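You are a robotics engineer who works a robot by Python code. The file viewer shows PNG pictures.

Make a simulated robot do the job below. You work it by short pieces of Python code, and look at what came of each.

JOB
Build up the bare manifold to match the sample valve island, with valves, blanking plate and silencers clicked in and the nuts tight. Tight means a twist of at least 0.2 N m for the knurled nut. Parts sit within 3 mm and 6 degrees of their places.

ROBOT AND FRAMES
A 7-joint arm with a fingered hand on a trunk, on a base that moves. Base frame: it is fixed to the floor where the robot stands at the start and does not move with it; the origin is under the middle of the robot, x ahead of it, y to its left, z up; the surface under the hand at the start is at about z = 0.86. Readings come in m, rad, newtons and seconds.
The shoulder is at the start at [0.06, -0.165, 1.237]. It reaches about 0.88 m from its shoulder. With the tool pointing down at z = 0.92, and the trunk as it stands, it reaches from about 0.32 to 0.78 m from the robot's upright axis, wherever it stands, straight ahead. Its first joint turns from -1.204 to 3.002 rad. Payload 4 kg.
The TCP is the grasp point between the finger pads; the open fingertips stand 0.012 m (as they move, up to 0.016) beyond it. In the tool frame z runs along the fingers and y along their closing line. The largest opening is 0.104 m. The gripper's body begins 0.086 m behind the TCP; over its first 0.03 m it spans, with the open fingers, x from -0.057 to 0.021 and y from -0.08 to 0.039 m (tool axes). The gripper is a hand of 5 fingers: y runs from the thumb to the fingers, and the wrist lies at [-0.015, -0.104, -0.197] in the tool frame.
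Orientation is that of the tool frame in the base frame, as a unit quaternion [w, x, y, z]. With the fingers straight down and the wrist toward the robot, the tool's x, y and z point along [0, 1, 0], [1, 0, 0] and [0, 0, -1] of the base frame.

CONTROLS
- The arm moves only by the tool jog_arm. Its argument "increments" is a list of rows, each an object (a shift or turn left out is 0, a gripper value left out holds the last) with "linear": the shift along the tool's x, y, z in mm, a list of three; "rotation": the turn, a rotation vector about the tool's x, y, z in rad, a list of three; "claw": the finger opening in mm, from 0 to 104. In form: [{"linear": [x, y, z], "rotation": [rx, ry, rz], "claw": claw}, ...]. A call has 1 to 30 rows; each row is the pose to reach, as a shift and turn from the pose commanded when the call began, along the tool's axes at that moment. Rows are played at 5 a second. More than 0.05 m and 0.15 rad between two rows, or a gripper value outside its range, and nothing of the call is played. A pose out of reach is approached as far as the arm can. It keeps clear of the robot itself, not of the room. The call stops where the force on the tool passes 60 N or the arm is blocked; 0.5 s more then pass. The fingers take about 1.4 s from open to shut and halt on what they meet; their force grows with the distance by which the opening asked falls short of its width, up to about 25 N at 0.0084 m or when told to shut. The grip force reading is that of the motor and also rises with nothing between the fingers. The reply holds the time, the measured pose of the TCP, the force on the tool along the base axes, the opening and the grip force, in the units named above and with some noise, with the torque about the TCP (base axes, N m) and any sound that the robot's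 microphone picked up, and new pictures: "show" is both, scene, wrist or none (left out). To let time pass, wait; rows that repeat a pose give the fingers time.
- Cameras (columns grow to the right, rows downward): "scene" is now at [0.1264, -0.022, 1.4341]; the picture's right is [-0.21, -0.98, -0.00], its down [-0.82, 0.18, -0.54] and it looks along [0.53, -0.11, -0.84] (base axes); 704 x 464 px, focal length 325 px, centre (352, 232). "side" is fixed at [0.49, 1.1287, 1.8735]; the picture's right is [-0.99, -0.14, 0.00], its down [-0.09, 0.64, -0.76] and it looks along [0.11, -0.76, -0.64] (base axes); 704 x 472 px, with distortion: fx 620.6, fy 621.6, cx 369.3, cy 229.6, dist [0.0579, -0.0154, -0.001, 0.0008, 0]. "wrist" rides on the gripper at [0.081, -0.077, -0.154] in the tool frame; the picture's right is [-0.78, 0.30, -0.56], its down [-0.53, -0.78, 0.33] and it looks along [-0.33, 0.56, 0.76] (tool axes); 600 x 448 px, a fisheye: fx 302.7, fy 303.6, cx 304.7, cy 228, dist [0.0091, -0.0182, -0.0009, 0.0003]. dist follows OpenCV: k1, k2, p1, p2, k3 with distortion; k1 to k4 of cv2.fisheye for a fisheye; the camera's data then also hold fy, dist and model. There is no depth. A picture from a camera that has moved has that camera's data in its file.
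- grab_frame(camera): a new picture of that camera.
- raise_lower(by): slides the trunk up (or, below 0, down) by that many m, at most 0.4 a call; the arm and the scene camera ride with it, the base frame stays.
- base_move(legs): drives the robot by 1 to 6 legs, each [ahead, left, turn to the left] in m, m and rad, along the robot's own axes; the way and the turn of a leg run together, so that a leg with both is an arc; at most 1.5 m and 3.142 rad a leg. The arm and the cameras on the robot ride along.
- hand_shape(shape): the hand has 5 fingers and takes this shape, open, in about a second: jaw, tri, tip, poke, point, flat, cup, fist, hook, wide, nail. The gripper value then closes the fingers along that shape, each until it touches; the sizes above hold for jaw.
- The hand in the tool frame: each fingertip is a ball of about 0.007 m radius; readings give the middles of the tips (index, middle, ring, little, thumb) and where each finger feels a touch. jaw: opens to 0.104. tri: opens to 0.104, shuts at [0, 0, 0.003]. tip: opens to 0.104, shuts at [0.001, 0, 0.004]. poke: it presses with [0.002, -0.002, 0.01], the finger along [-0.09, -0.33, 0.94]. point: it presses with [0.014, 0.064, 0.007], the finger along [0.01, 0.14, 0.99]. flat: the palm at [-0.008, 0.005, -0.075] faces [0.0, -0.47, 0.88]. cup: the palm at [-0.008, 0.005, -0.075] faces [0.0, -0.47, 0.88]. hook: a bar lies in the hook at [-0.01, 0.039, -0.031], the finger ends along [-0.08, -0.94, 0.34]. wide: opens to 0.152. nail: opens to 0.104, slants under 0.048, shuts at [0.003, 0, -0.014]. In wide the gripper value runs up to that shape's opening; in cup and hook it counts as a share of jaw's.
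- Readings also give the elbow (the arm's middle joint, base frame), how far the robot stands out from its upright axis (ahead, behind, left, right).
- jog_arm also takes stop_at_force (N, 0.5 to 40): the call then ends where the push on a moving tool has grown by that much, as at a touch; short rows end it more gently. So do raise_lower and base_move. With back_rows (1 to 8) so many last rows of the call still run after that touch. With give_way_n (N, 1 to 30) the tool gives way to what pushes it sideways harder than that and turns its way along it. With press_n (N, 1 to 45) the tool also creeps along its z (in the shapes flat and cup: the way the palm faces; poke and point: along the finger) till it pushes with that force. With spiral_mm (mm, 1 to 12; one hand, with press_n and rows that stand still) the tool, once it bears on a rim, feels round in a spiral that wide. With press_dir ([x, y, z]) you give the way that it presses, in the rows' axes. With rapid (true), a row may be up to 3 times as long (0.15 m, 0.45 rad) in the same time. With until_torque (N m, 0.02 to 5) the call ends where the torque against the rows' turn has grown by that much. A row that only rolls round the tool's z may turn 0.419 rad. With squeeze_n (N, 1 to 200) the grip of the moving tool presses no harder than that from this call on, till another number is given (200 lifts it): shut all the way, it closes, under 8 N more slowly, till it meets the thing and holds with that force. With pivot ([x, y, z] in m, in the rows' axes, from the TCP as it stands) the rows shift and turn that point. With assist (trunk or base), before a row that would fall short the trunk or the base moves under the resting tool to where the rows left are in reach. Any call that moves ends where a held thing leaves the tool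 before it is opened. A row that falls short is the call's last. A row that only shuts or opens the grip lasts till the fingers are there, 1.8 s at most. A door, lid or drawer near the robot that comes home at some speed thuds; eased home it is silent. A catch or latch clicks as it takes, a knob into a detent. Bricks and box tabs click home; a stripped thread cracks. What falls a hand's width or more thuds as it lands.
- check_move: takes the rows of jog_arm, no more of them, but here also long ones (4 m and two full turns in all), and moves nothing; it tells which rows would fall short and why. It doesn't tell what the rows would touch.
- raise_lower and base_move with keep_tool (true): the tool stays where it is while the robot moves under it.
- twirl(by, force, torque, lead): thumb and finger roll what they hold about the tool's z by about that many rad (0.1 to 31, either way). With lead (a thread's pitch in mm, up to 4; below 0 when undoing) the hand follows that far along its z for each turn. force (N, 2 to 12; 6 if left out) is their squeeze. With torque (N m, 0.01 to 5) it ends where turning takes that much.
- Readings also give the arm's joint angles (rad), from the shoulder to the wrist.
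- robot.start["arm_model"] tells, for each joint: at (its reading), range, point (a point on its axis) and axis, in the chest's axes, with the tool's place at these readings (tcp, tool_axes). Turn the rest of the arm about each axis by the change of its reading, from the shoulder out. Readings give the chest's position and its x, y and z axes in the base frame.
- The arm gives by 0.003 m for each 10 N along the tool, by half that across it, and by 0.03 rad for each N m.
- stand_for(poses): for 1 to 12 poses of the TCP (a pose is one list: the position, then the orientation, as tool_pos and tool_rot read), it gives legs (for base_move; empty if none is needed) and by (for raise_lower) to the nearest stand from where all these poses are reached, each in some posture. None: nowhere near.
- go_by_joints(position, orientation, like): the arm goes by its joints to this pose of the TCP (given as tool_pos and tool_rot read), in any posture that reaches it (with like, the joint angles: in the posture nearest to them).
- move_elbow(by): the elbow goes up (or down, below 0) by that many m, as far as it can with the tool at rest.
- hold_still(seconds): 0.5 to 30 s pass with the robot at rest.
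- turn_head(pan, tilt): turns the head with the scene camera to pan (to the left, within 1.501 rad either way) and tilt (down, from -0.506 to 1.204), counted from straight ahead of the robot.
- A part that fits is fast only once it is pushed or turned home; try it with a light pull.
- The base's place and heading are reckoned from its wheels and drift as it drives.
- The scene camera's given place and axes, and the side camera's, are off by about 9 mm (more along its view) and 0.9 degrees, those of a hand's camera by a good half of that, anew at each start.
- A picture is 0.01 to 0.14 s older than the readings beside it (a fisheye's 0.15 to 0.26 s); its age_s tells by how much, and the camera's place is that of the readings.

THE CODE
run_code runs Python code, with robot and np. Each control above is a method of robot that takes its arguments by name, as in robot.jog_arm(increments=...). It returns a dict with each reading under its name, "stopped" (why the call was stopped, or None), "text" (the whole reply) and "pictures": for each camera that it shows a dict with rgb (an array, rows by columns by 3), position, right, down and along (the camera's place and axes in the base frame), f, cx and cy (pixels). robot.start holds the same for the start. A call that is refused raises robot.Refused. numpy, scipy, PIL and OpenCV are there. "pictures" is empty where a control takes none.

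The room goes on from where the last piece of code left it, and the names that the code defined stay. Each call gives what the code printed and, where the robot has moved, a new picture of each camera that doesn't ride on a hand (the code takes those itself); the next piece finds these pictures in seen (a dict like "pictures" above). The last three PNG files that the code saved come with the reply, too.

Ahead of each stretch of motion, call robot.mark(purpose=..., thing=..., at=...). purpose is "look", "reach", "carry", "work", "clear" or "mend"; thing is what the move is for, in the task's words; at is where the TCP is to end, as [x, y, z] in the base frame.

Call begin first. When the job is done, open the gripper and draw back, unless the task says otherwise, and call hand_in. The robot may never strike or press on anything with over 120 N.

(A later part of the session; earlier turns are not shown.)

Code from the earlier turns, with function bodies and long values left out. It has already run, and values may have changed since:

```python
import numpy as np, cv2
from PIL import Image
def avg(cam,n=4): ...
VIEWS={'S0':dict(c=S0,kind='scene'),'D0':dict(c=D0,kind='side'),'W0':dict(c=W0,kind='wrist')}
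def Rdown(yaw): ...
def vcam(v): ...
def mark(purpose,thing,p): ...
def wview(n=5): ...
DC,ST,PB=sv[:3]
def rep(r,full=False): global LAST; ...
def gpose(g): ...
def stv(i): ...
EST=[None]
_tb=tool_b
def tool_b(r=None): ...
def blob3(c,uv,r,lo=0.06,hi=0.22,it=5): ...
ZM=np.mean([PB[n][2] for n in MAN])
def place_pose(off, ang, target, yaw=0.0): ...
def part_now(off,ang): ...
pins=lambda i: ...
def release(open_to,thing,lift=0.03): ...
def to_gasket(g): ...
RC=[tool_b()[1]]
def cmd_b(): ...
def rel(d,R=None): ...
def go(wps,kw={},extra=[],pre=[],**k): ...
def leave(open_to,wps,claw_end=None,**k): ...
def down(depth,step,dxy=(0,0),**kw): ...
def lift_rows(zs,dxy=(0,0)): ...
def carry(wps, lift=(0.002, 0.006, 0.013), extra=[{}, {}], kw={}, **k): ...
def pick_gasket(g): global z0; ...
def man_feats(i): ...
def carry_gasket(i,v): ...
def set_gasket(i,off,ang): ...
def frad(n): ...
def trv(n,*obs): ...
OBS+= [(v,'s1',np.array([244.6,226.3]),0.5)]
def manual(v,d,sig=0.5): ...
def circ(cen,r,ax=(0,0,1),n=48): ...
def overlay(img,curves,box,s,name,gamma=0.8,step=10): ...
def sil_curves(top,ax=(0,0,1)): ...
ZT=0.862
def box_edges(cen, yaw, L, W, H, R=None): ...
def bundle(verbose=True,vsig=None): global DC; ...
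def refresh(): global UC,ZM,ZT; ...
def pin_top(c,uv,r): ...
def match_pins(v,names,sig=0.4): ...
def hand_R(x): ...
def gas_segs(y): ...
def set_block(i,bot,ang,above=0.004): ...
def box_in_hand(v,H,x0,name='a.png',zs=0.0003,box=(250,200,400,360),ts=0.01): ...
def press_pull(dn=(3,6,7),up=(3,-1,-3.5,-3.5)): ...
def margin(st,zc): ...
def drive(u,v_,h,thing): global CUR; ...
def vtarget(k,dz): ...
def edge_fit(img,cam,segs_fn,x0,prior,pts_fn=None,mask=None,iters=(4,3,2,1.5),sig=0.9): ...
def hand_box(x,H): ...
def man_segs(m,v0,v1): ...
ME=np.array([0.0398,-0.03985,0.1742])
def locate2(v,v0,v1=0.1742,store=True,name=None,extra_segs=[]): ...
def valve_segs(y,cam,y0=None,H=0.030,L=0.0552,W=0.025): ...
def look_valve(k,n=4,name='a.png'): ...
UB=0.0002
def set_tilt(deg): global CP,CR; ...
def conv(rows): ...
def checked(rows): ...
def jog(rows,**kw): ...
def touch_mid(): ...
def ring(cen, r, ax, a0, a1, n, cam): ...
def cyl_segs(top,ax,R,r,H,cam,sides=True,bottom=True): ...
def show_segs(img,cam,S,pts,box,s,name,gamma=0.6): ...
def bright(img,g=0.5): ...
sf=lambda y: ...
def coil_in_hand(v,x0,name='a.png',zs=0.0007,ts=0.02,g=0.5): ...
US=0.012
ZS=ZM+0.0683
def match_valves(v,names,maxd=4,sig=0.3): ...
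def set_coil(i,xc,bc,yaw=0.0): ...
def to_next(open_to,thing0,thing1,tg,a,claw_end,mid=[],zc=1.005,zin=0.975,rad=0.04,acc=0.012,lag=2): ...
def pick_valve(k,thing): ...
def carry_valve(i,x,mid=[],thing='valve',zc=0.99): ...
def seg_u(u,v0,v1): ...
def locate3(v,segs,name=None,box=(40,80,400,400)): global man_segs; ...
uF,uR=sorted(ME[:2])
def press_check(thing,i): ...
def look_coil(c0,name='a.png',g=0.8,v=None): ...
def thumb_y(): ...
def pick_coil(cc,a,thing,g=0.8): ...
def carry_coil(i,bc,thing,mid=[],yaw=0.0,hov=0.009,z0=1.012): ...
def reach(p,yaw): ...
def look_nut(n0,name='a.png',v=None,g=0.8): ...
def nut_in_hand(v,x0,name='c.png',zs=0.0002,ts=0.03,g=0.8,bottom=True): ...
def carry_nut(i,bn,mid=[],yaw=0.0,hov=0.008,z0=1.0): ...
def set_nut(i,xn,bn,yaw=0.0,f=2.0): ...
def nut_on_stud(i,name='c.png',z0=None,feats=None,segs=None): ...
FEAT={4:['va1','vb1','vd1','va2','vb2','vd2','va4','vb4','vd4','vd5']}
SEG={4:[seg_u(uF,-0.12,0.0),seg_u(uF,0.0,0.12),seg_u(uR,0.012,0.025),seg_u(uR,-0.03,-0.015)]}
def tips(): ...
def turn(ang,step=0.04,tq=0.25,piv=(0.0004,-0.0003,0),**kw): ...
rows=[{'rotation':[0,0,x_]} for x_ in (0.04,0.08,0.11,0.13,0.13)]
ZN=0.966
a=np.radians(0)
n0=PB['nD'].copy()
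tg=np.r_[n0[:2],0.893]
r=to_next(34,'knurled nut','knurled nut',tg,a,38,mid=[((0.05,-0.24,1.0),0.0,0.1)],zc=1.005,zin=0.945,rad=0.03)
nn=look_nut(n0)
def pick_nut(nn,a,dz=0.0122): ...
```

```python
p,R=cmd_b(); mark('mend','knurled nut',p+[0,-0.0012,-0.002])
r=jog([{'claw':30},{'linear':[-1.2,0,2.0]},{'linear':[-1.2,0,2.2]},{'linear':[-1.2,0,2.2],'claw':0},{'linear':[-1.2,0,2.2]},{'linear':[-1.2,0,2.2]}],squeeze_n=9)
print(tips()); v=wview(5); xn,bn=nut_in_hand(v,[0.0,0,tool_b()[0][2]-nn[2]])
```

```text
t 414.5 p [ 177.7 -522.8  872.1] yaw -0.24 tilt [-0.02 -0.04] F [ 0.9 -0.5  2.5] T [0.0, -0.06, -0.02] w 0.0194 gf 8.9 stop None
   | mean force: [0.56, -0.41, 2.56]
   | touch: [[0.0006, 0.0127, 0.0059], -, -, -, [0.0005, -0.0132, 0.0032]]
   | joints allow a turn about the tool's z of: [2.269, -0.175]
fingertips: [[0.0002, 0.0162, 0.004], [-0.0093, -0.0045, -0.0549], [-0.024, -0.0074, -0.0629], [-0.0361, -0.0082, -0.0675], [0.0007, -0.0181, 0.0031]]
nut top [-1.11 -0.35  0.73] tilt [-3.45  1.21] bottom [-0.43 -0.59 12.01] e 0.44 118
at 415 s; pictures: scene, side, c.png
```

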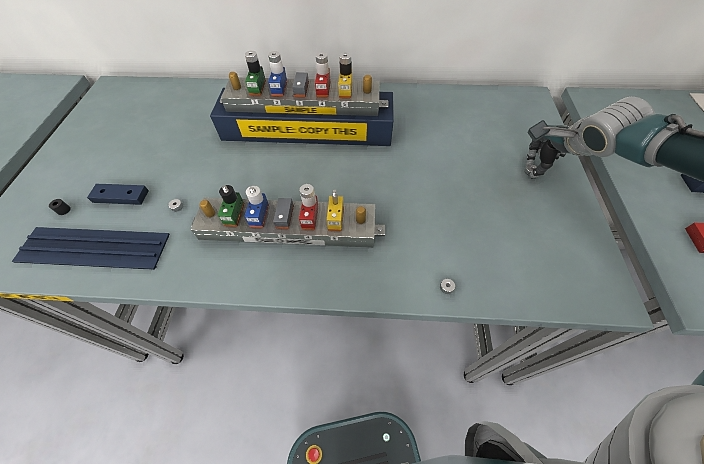

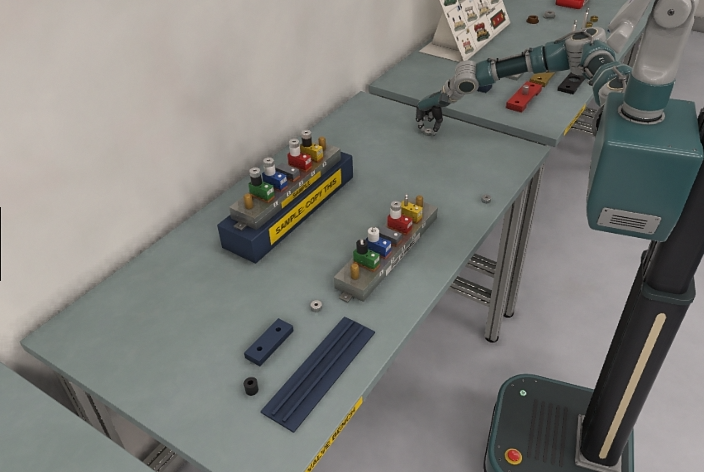

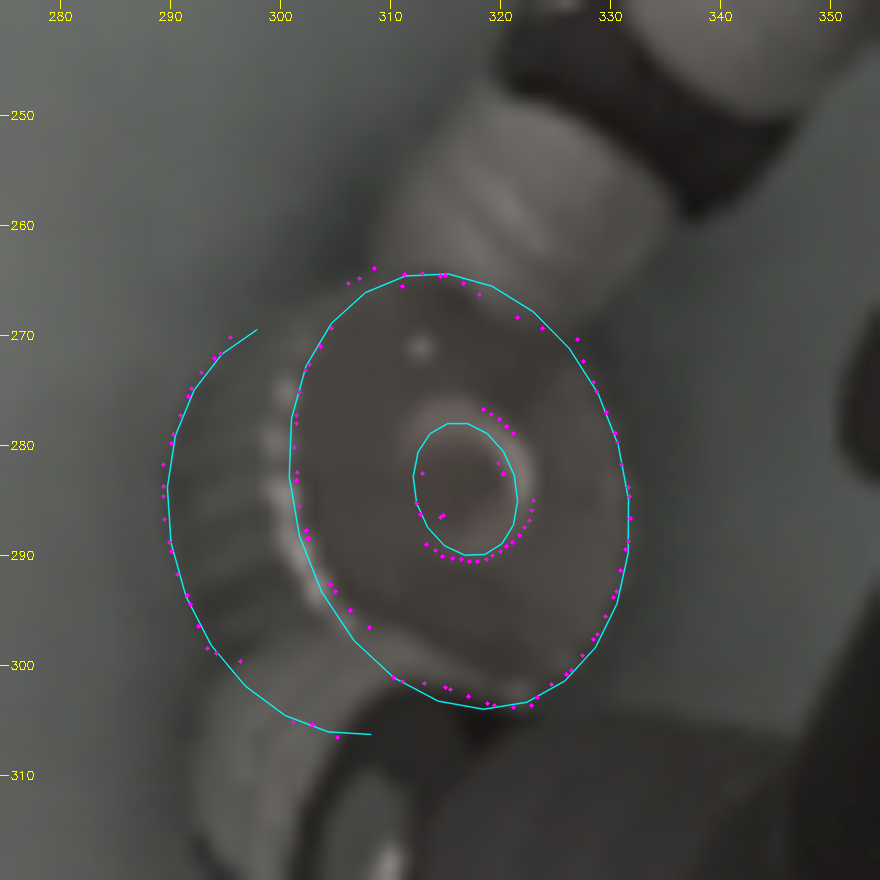

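```python
v=carry_nut(2,bn,mid=[((0.05,-0.24,1.008),0.0,0.1)],z0=0.95)
xn,bn=nut_in_hand(v,xn[:3]); print(tips(),touch_mid())
c=vcam(v); Image.fromarray(c['rgb']).resize((1200,896)).save('b.png')
FEAT[2]=['va1','vb1','vd1','va2','vb2','vd2','vd4']; SEG[2]=[seg_u(uF,-0.08,0.05),seg_u(uF,0.05,0.17),seg_u(uR,0.125,0.172),(np.array([-0.038,ME[2],ZM]),np.array([0.038,ME[2],ZM]))]
match_valves(v,FEAT[2],maxd=6); locate3(v,SEG[2],name='a.png')
print(part_now(bn,0),part_now(xn[:3],0),'target',UB+US,stv(2),ZS)
```

```text
t 419.8 p [ 12.2  49.  983.1] yaw -0.18 tilt [-0.14 -0.1 ] F [ 0.2  0.7 -1.2] T [-0.03, 0.01, 0.01] w 0.0182 gf 9.1 stop None
   | mean force: [-0.04, 0.19, -0.48]
   | touch: [[0.0001, 0.0126, 0.0037], -, -, -, [0.0, -0.0131, 0.0027]]
   | joints allow a turn about the tool's z of: [1.745, -4.014]
nut top [-0.62 -0.66  0.79] tilt [-3.21  0.87] bottom [ 0.02 -0.83 12.07] e 0.57 127
fingertips: [[0.0002, 0.0162, 0.004], [-0.0097, -0.0017, -0.0588], [-0.0256, -0.0047, -0.064], [-0.0374, -0.006, -0.0701], [0.0007, -0.0181, 0.0031]] -0.0002500000000000002
W85 seen [ 12.1  48.3 982.6] yaw -0.07 tilt [-0.18 -0.17] n 7 rms 0.38 d [ 1.4  1.2  0.3  0.2  0.  -2.5]
{'va1': [0.6, -0.4], 'vb1': [0.2, -0.3], 'vd1': [-0.5, 0.8], 'va2': [0.2, -0.0], 'vb2': [-0.1, -0.0], 'vd2': [-0.3, 0.5], 'vd4': [-0.0, 0.0]}
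W85 seen2 [ 12.1  48.4 983. ] yaw -0.12 tilt [-0.19 -0.1 ] edge 0.18 n 122 pts 0.39 d [ 1.7  1.   0.  -0.  -0.7 -1.1]
(array([0.0112, 0.0484, 0.9709]), np.float64(-0.12237159839793749)) (array([0.0114, 0.0478, 0.9822]), np.float64(-0.12237159839793749)) target 0.0122 0.0500526209322036 0.9635674449656796
at 420 s; pictures: scene, side, c.png, b.png, a.png
```

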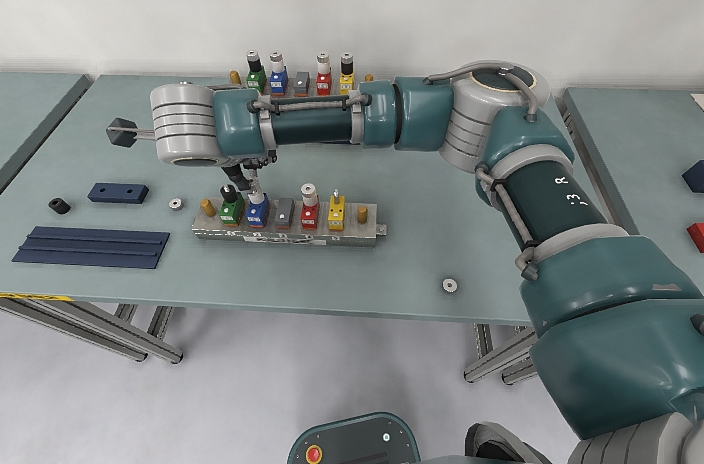

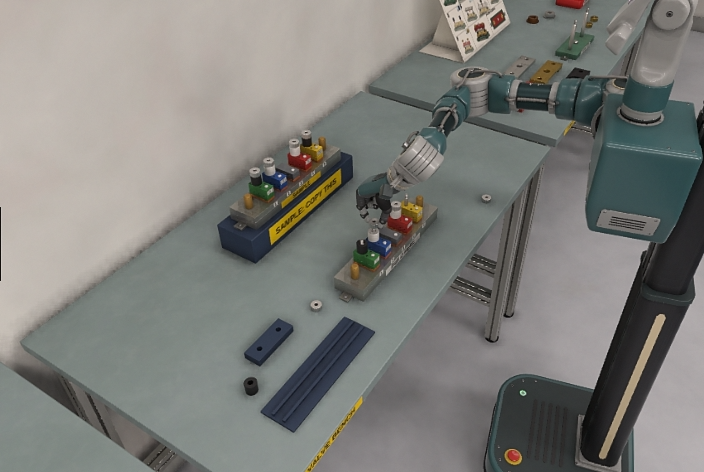

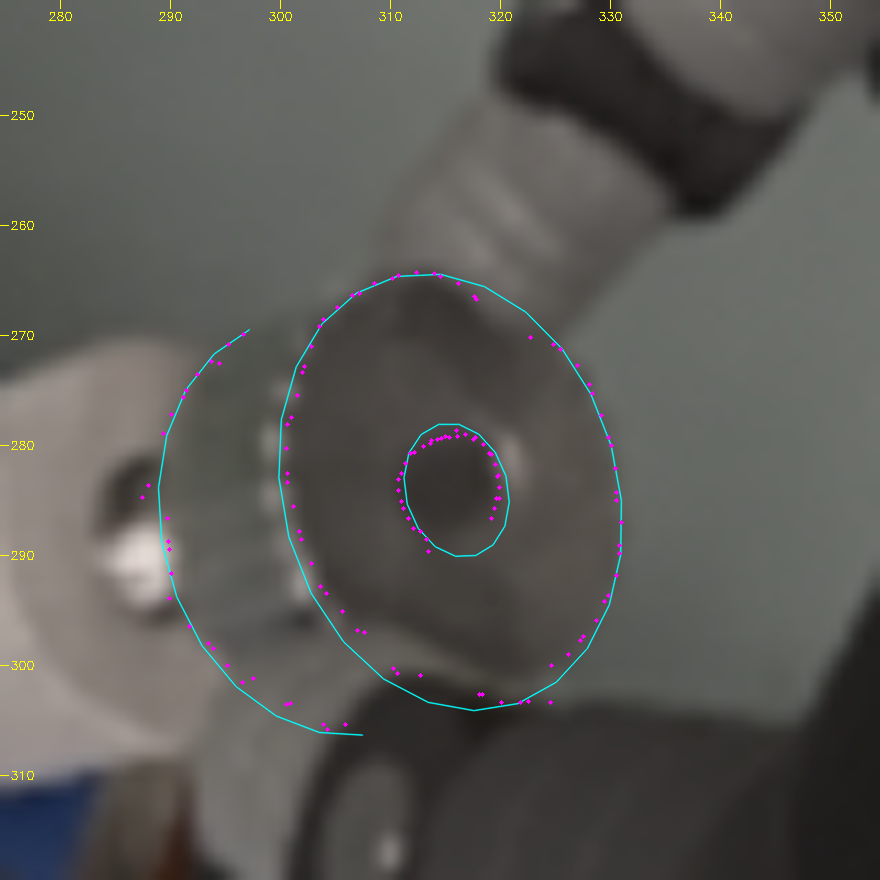

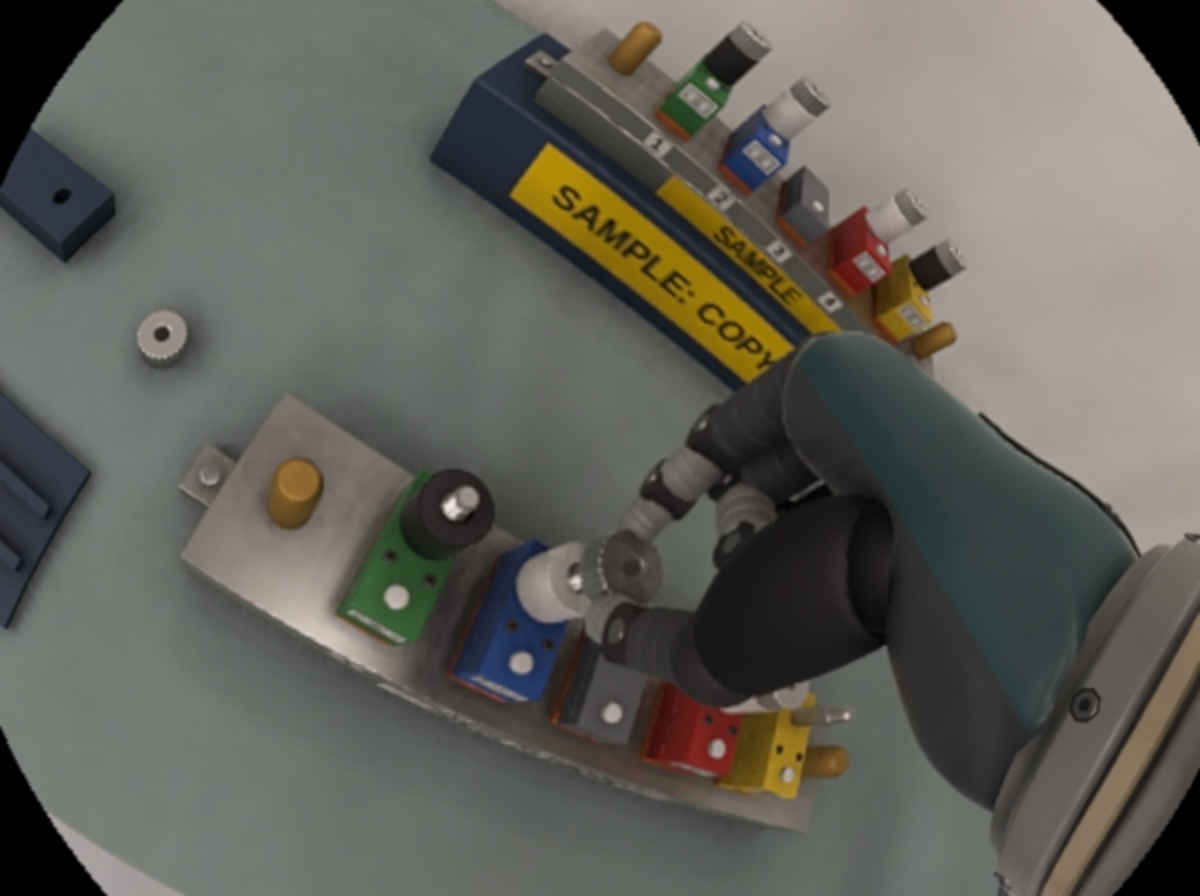

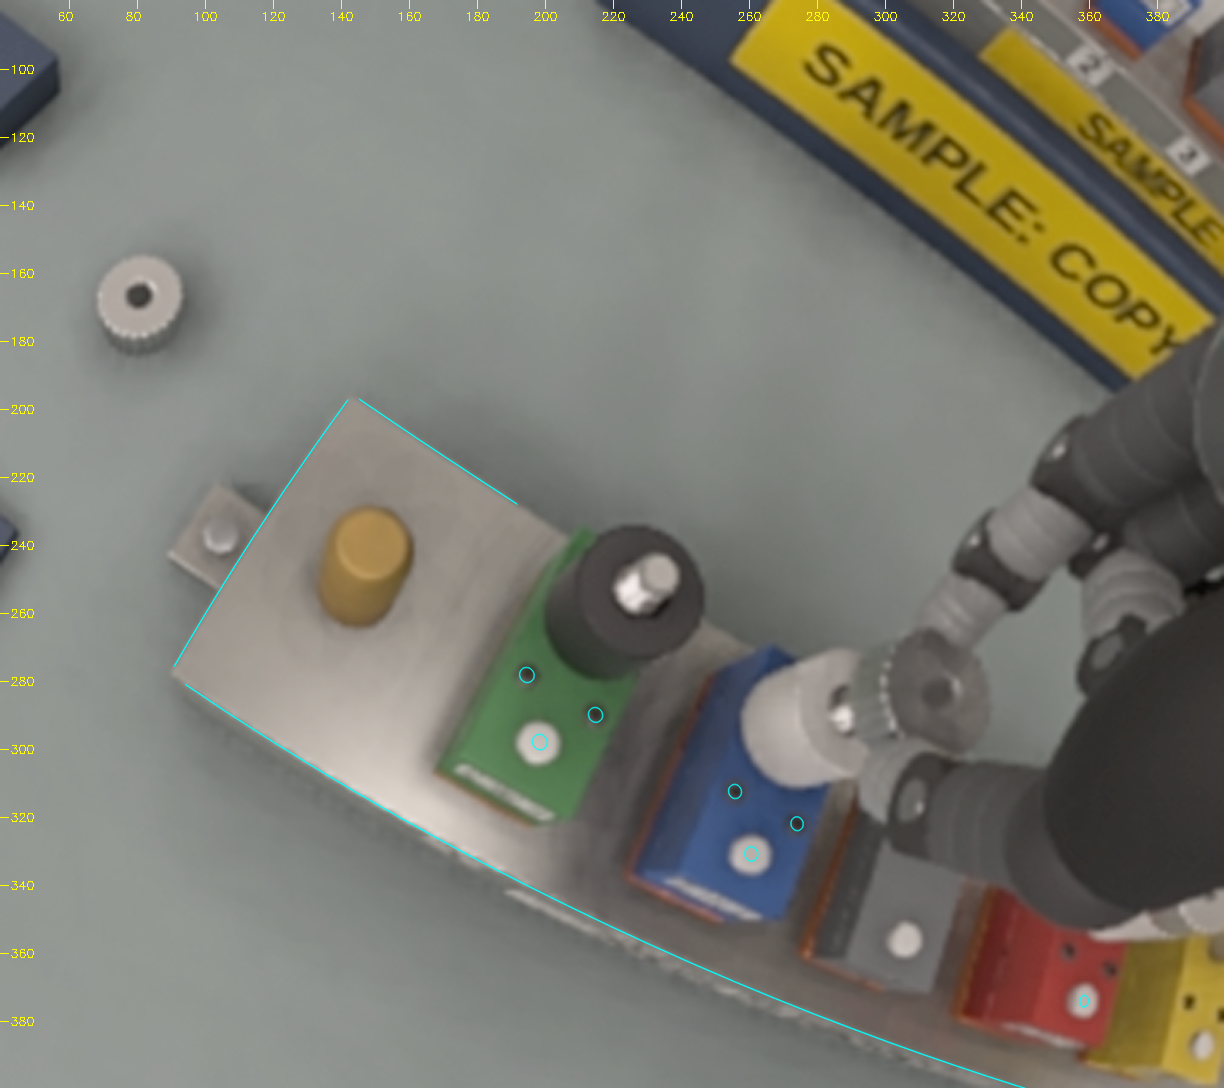

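```python
xn[:2]=bn[:2]=(-0.0003,-0.0003)
h=set_nut(2,xn,bn); print(tips())
yn=nut_on_stud(2,z0=0.9713)
```

```text
t 421.9 p [ 11.8  52.6 973.5] yaw -0.18 tilt [-0.17 -0.08] F [-1.  -1.2 -1. ] T [-0.01, 0.01, 0.01] w 0.0181 gf 9.4 stop stopped in row 8: the force on the tool changed by as much as was asked; the commanded pose now lies on the row's line, as far along as the tool got
   | touch: [[0.0001, 0.0109, 0.004], -, -, -, [-0.0015, -0.0133, 0.0031]]
   | joints allow a turn about the tool's z of: [1.745, -4.014]
   | stopped in row 8: the force on the tool changed by as much as was asked; the commanded pose now lies on the row's line, as far along as the tool got
nut bottom over stud tip -2.1351327068199755
fingertips: [[0.0002, 0.0162, 0.004], [-0.0097, -0.0017, -0.0588], [-0.0256, -0.0047, -0.064], [-0.0374, -0.006, -0.0701], [-0.0005, -0.0184, 0.0034]]
W86 seen [ 12.9  51.  972.2] yaw -0.01 tilt [-0.22 -0.19] n 7 rms 0.42 d [ 1.3  0.2  1.7  0.4  0.1 -3.6]
{'va1': [0.5, -0.6], 'vb1': [0.1, -0.2], 'vd1': [-0.8, 0.8], 'va2': [0.3, -0.0], 'vb2': [-0.1, -0.0], 'vd2': [-0.2, 0.6], 'vd4': [-0.0, 0.0]}
W86 seen2 [ 12.9  50.9 972.3] yaw -0.11 tilt [-0.2  -0.12] edge 0.21 n 127 pts 0.43 d [ 1.5  0.2  1.7  0.  -0.2 -1.6]
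nut top [ 12.2  50.  970.9] gap to coil 5.6 tilt [ 0.7 -0.3] e 0.30
nut top in hand [-1.  -0.8  1.4]
at 422 s; pictures: scene, side, c.png
```

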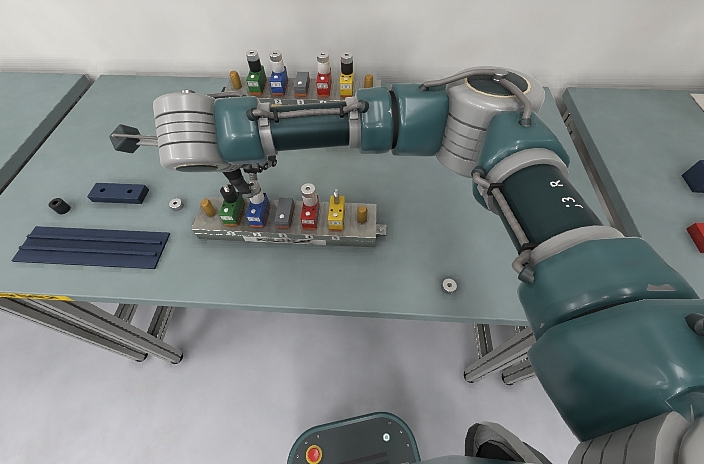

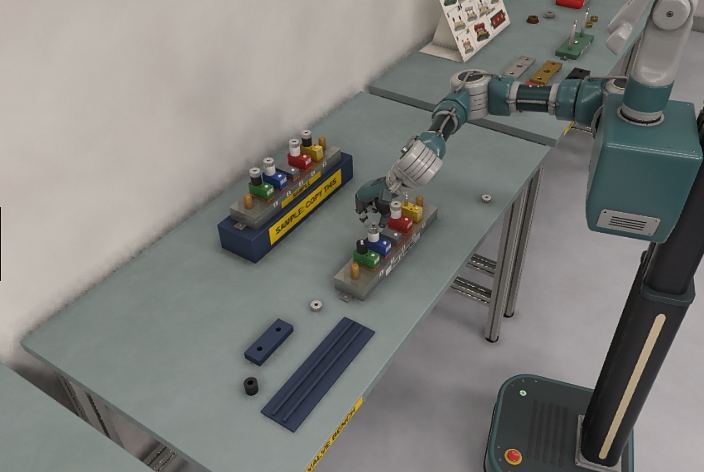

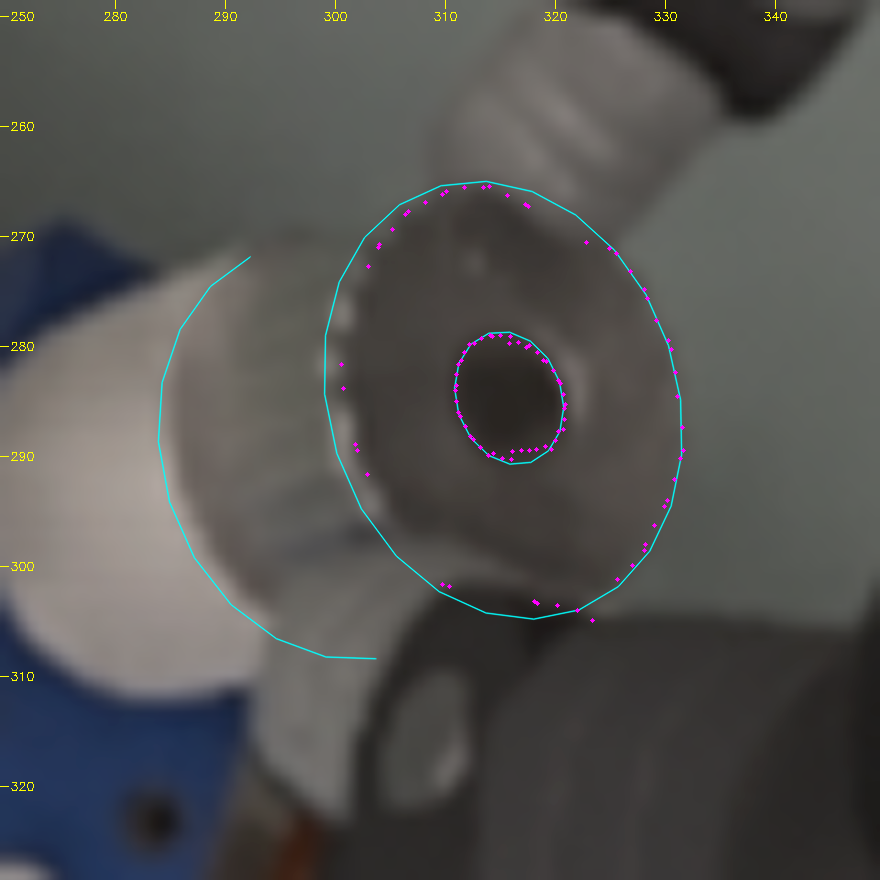

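```python
def centre_on(yn,zt=-0.002,open_to=31):
    p,R=tool_b(); d=(R.T@(yn[:3]-p)-[0.0004,-0.0002,zt])*1000; d=[float(t) for t in d]; print('shift',np.round(d,1))
    return d
mark('work','knurled nut',(UB+US,stv(2),ZN-0.002))
d=centre_on(yn)
r=jog([{'claw':31},{'linear':[t*0.6 for t in d]},{'linear':d}])
r=robot.twirl(by=21,force=7,lead=1.5); rep(r); RC[0]=_tb()[1]; print(r['text'][-200:]); print(tips())
yn=nut_on_stud(2,z0=0.967)
```

```text
shift [-1.4 -0.6  3.4]
t 423.8 p [ 13.3  51.5 968.1] yaw -0.23 tilt [-0.17 -0.07] F [ 0.3 -0.1 -0.3] T [0.01, 0.0, -0.02] w 0.0297 gf 0.0 stop None
   | joints allow a turn about the tool's z of: [1.745, -4.014]
t 491.3 p [ 12.3  51.3 964.1] yaw -75.95 tilt [-0.01  0.12] F [ 0.1 -0.9  0.9] T [-0.04, 0.02, -0.03] w 0.0282 gf 0.0 stop None
   | mean force: [0.42, -0.32, 0.03]
   | fingers rolled: 20.996
   | strokes: 29
]
chest position: [0.0839, 0.0651, 1.2178]
chest axes: [[0.9845, -0.1755, -0.0032], [0.1755, 0.9845, 0.0003], [0.0031, -0.0008, 1.0]]
head pan, tilt: [-0.208, 0.998]
fingers rolled: 20.996
strokes: 29
fingertips: [[-0.0002, 0.022, 0.0038], [-0.0081, -0.0046, -0.0471], [-0.0252, -0.0069, -0.0553], [-0.0366, -0.0076, -0.0627], [-0.0004, -0.0234, 0.0033]]
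skip vb2 [313.1436 299.2994] [314.9904 293.1306]
skip vd2 [319.1542 316.7535] [317.8608 301.2884]
skip vd4 [366.9938 230.1253] [350.9244 227.3279]
skip vd2 [321.5464 314.7664] [321.0246 301.603 ]
W87 seen [  6.9  48.  951.7] yaw -76.07 tilt [0.   0.09] n 6 rms 1.67 d [-1.7  5.9 13.1 -0.7  0.9  1.9]
{'va1': [0.1, -3.5], 'vb1': [3.4, 0.4], 'vd1': [-0.8, 1.1], 'va2': [1.5, 0.1], 'vb2': [-1.1, -2.0], 'vd4': [-0.1, -0.1]}
W87 seen2 [  7.2  48.8 952. ] yaw -76.00 tilt [-0.14  0.03] edge 1.04 n 80 pts 1.54 d [-2.5  6.2 12.2 -0.5  2.8 -0.4]
nut top [ 12.3  50.  967.2] gap to coil 2.0 tilt [-0.4  0.6] e 0.57
nut top in hand [  5.1   0.1 -15.2]
at 491 s; pictures: scene, side, c.png
```

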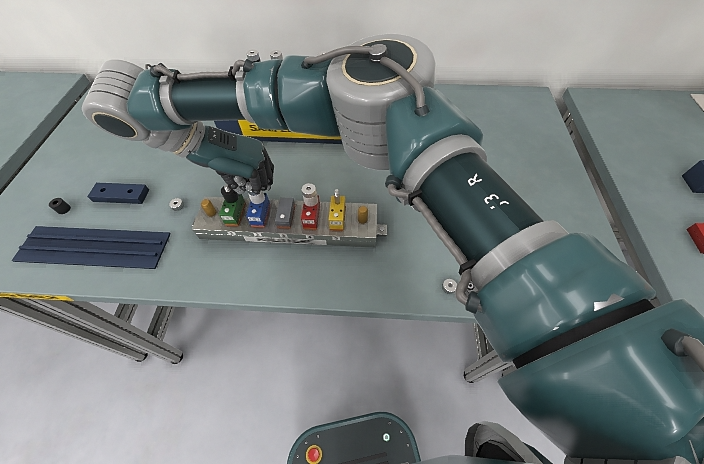

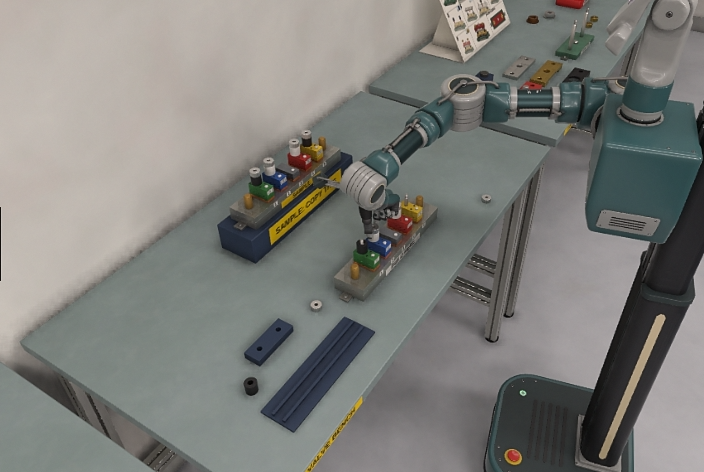

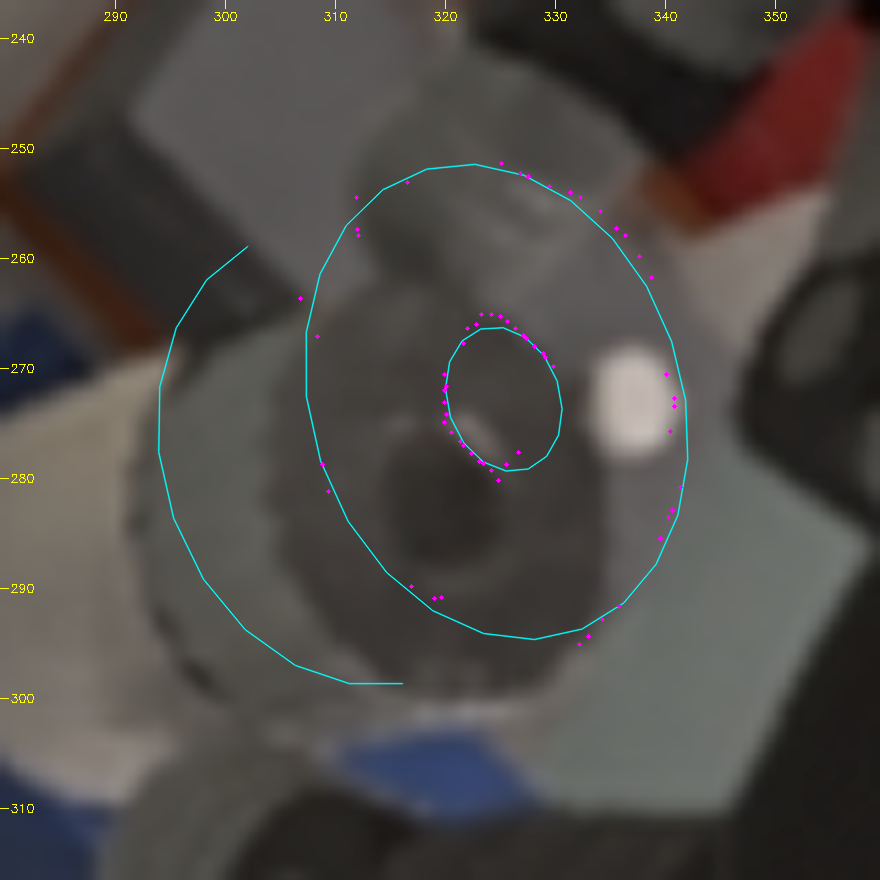

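```python
print(r['text']); EST[0]=None
v=list(VIEWS)[-1]; VIEWS[v]['d']=np.zeros(6); OBS[:]=[o for o in OBS if o[0]!=v]
xn,bn=nut_in_hand(v,[0,-0.0003,-0.003],zs=0.0003,ts=0.005)
c=vcam(v); Image.fromarray(c['rgb']).resize((1200,896)).save('b.png')
S=avg('scene',6); Image.fromarray(S['rgb'][170:250,200:390]).resize((1330,560),Image.BICUBIC).save('a.png')
```

```text
time: 491.3
tool_pos: [0.6308, 0.0547, 0.9641]
tool_rot: [-0.002, 0.995, -0.095, 0.0]
force: [-0.3, -0.8, 0.9]
mean force: [0.42, -0.32, 0.03]
ft_torque: [-0.04, 0.02, -0.03]
width: 0.0282
grasp_force: 0.0
shape: tip
fingertips: [[-0.0002, 0.022, 0.0038], [-0.0081, -0.0046, -0.0471], [-0.0252, -0.0069, -0.0553], [-0.0366, -0.0076, -0.0627], [-0.0004, -0.0234, 0.0033]]
joint angles: [1.555, -0.141, -1.735, 1.061, 1.398, -2.021, 2.745]
elbow: [0.4512, -0.0979, 1.2098]
trunk travel left (down, up): [-0.713, 0.197]
robot x, y, heading: [0.0794, 0.0643, -0.182]
stands out: [0.58, 0.24, 0.251, 0.24]
chest position: [0.0839, 0.0651, 1.2178]
chest axes: [[0.9845, -0.1755, -0.0032], [0.1755, 0.9845, 0.0003], [0.0031, -0.0008, 1.0]]
head pan, tilt: [-0.208, 0.998]
fingers rolled: 20.996
strokes: 29
nut top [-0.25 -0.38 -3.02] tilt [-0.09  0.05] bottom [-0.23 -0.39  8.28] e 0.37 128
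at 491 s; pictures: c.png, b.png, a.png
```

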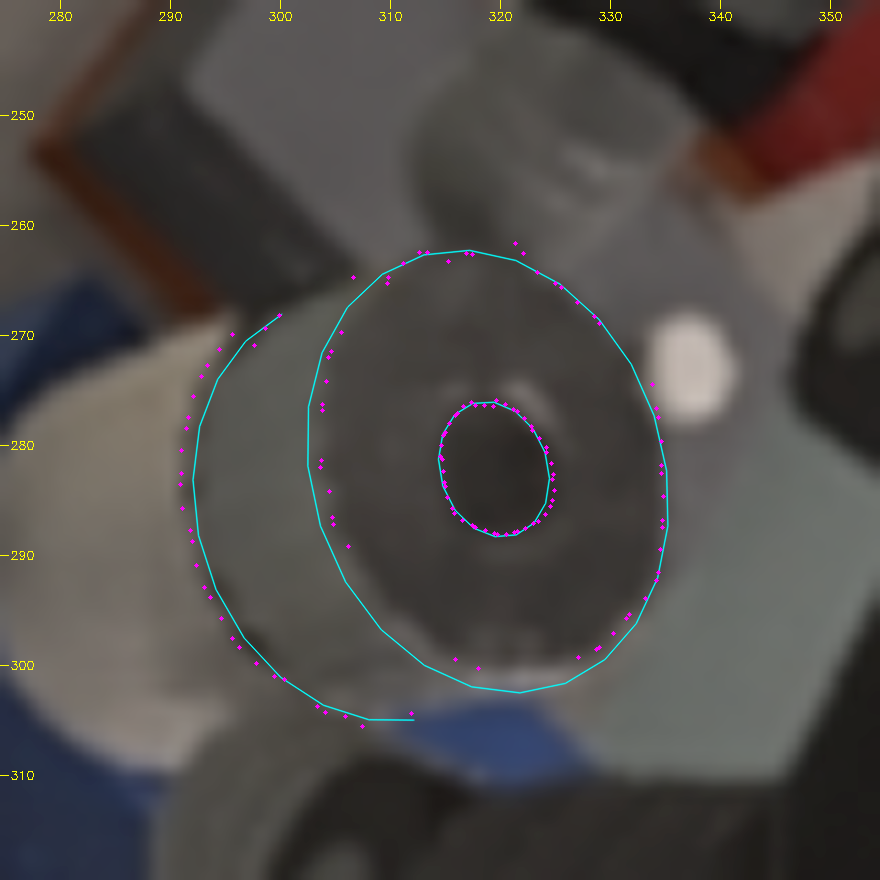

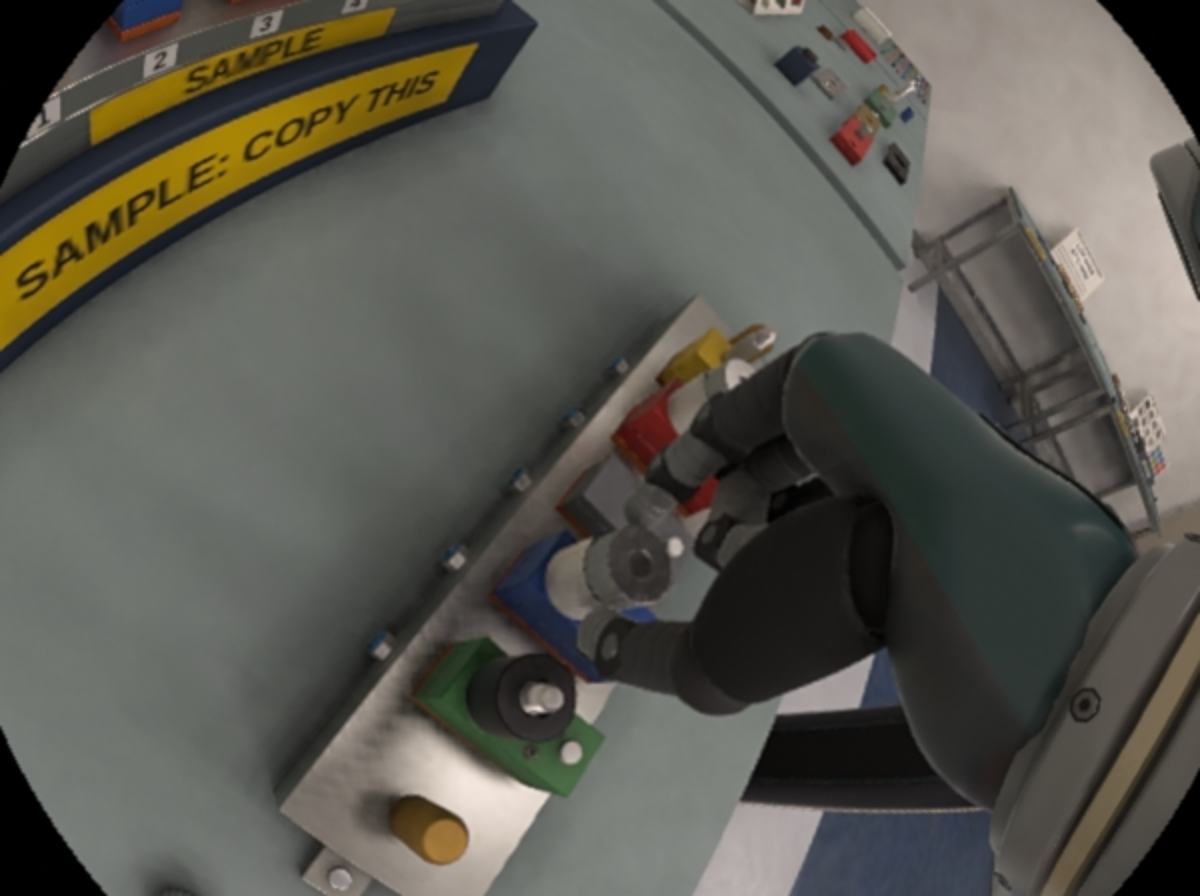

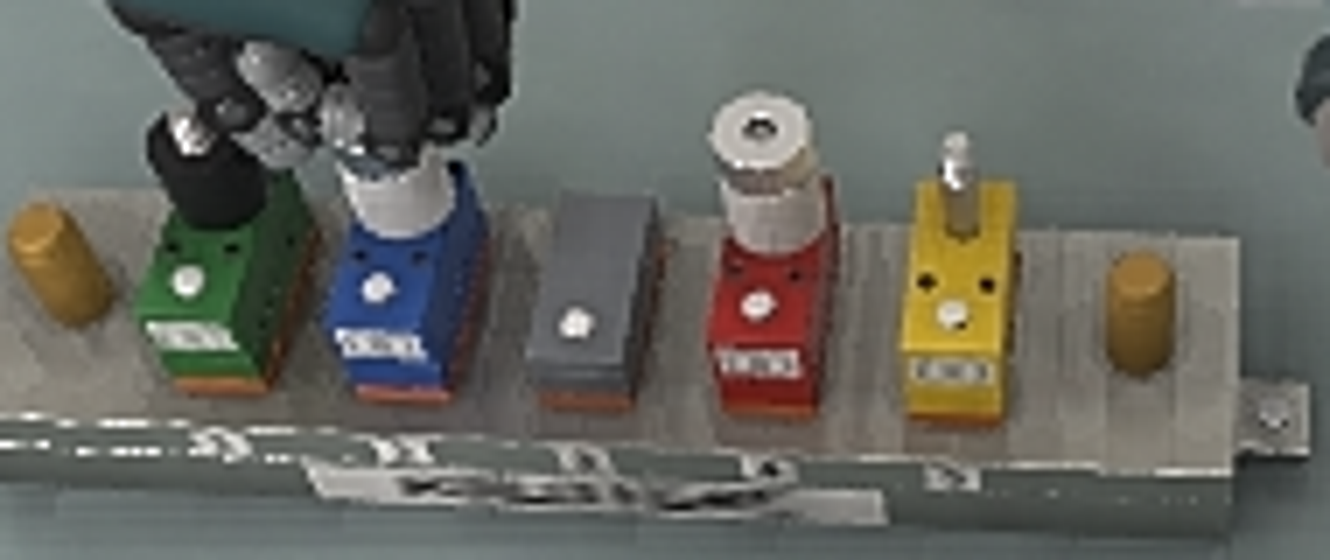

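```python
p,R=cmd_b(); mark('work','knurled nut',p)
n=7; ang=np.radians(66); rows=[{'rotation':[0,0,-ang*(0.5-0.5*np.cos(np.pi*(k+1)/n))],'claw':33} for k in range(n)]; rows+=[dict(rows[-1])]
r=jog(checked(rows))
yn=nut_on_stud(2,z0=0.9665)
```

```text
t 493.8 p [ 13.1  50.5 965.4] yaw -10.27 tilt [0.1  0.02] F [ 0.1 -0.4  0.2] T [0.03, 0.02, 0.0] w 0.0299 gf 0.0 stop None
   | joints allow a turn about the tool's z of: [1.571, -4.189]
skip vb2 [292.7503 322.482 ] [299.3025 324.7834]
skip vb2 [291.6338 322.3585] [287.3334 327.939 ]
W88 seen [ 13.5  49.4 965.1] yaw -10.09 tilt [ 0.03 -0.08] n 6 rms 0.42 d [ 0.5  0.2  0.1  0.5  0.  -3.8]
{'va1': [0.6, -0.4], 'vb1': [0.1, -0.2], 'vd1': [-0.5, 0.8], 'va2': [-0.0, -0.1], 'vd2': [-0.0, 0.8], 'vd4': [-0.0, 0.0]}
W88 seen2 [ 13.5  49.4 965.3] yaw -10.17 tilt [ 0.1  -0.04] edge 0.25 n 138 pts 0.42 d [ 0.6  0.2 -0.1  0.8  0.3 -1.8]
nut top [ 12.2  50.  965.9] gap to coil 0.6 tilt [ 0.7 -0.8] e 0.35
nut top in hand [ 0.3 -1.4 -0.6]
at 494 s; pictures: scene, side, c.png
```

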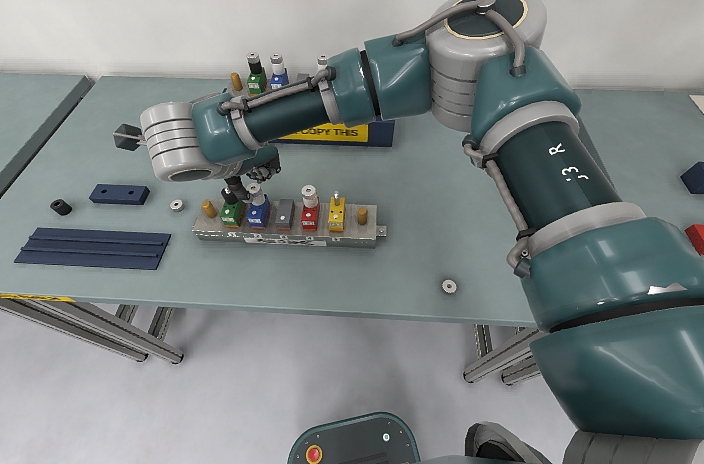

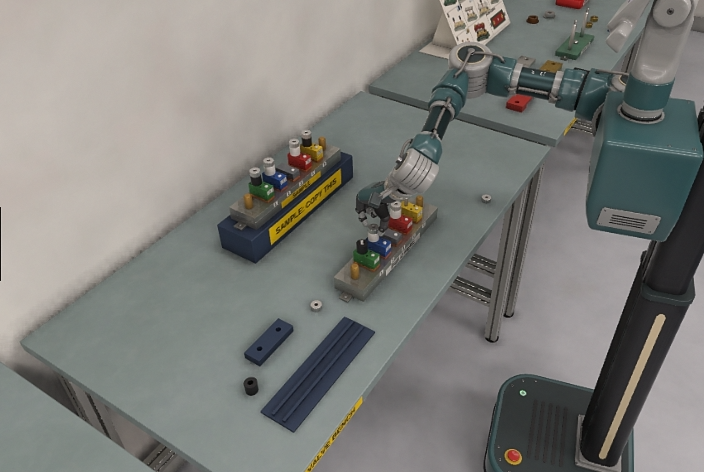

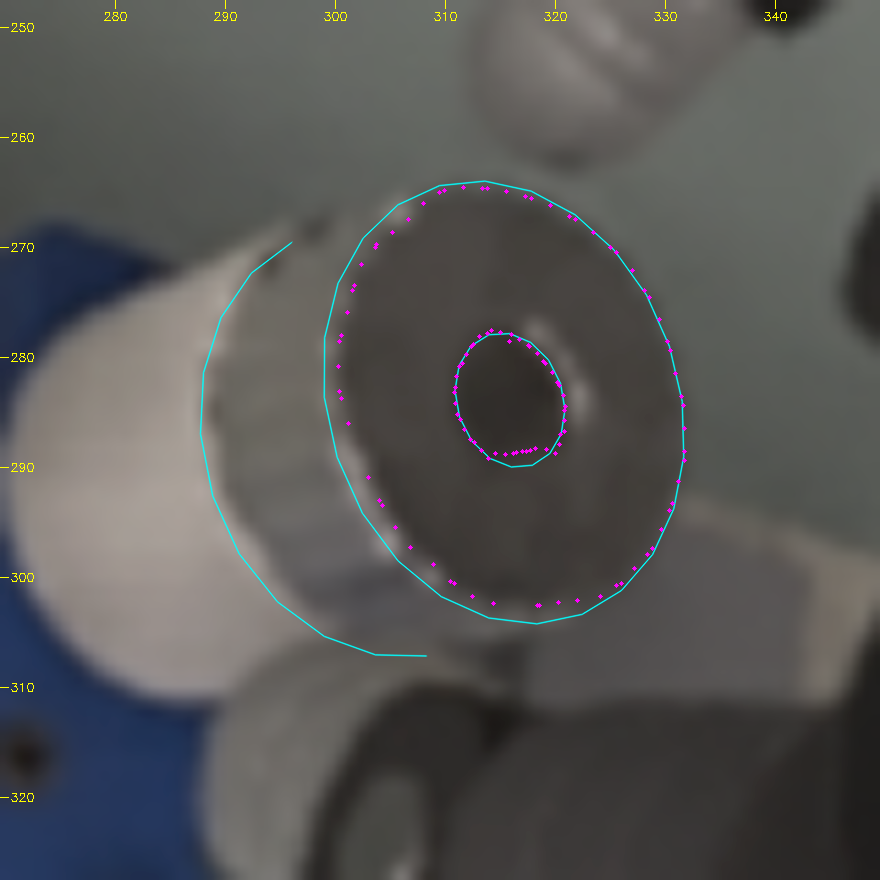

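```python
def tighten(yn,ang=1.0,tq=0.28):
    d=centre_on(yn,zt=-0.0028)
    r=jog([{'linear':d},{'linear':d,'claw':0},{'linear':d},{'linear':d}],squeeze_n=200); print(tips(),r['ft_torque'])
    assert r['grasp_force']>18 and r['width']>0.014
    return turn(ang,0.05,tq)
r=tighten(yn)
Image.fromarray(avg('wrist',3)['rgb'][200:360,240:400]).resize((960,960),Image.BICUBIC).save('a.png')
```

```text
shift [-0.1 -1.2  2.2]
t 495.7 p [ 13.3  53.  963. ] yaw -10.21 tilt [0.2  0.02] F [1.7 3.  0.5] T [0.03, 0.0, 0.12] w 0.0161 gf 24.8 stop None
   | mean force: [1.45, 0.72, -0.22]
   | touch: [[-0.0004, 0.01, 0.004], -, -, -, [-0.0006, -0.0131, 0.0036]]
   | joints allow a turn about the tool's z of: [1.571, -4.189]
fingertips: [[0.0011, 0.0152, 0.0041], [-0.0084, -0.0033, -0.0563], [-0.0251, -0.0066, -0.0642], [-0.0362, -0.0068, -0.0694], [-0.0008, -0.0179, 0.0033]] [0.03, 0.0, 0.12]
t 499.2 p [ 20.6  44.3 964. ] yaw -40.92 tilt [ 0.66 -0.22] F [ 5.6 -2.4 -0.2] T [-0.01, 0.01, -0.01] w 0.0066 gf 24.6 stop stopped in row 12: the held thing left the tool; the commanded pose is now the measured one
   | touch: [[0.0051, 0.0028, -0.001], -, -, -, -]
   | joints allow a turn about the tool's z of: [1.047, -4.712]
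   | stopped in row 12: the held thing left the tool; the commanded pose is now the measured one
fingertips: [[0.002, 0.0034, 0.0007], [-0.0081, -0.0022, -0.059], [-0.0248, -0.0046, -0.0638], [-0.0366, -0.0066, -0.0716], [0.0112, 0.0083, -0.0056]] T [-0.01, 0.01, -0.01]
at 499 s; pictures: scene, side, a.png
```

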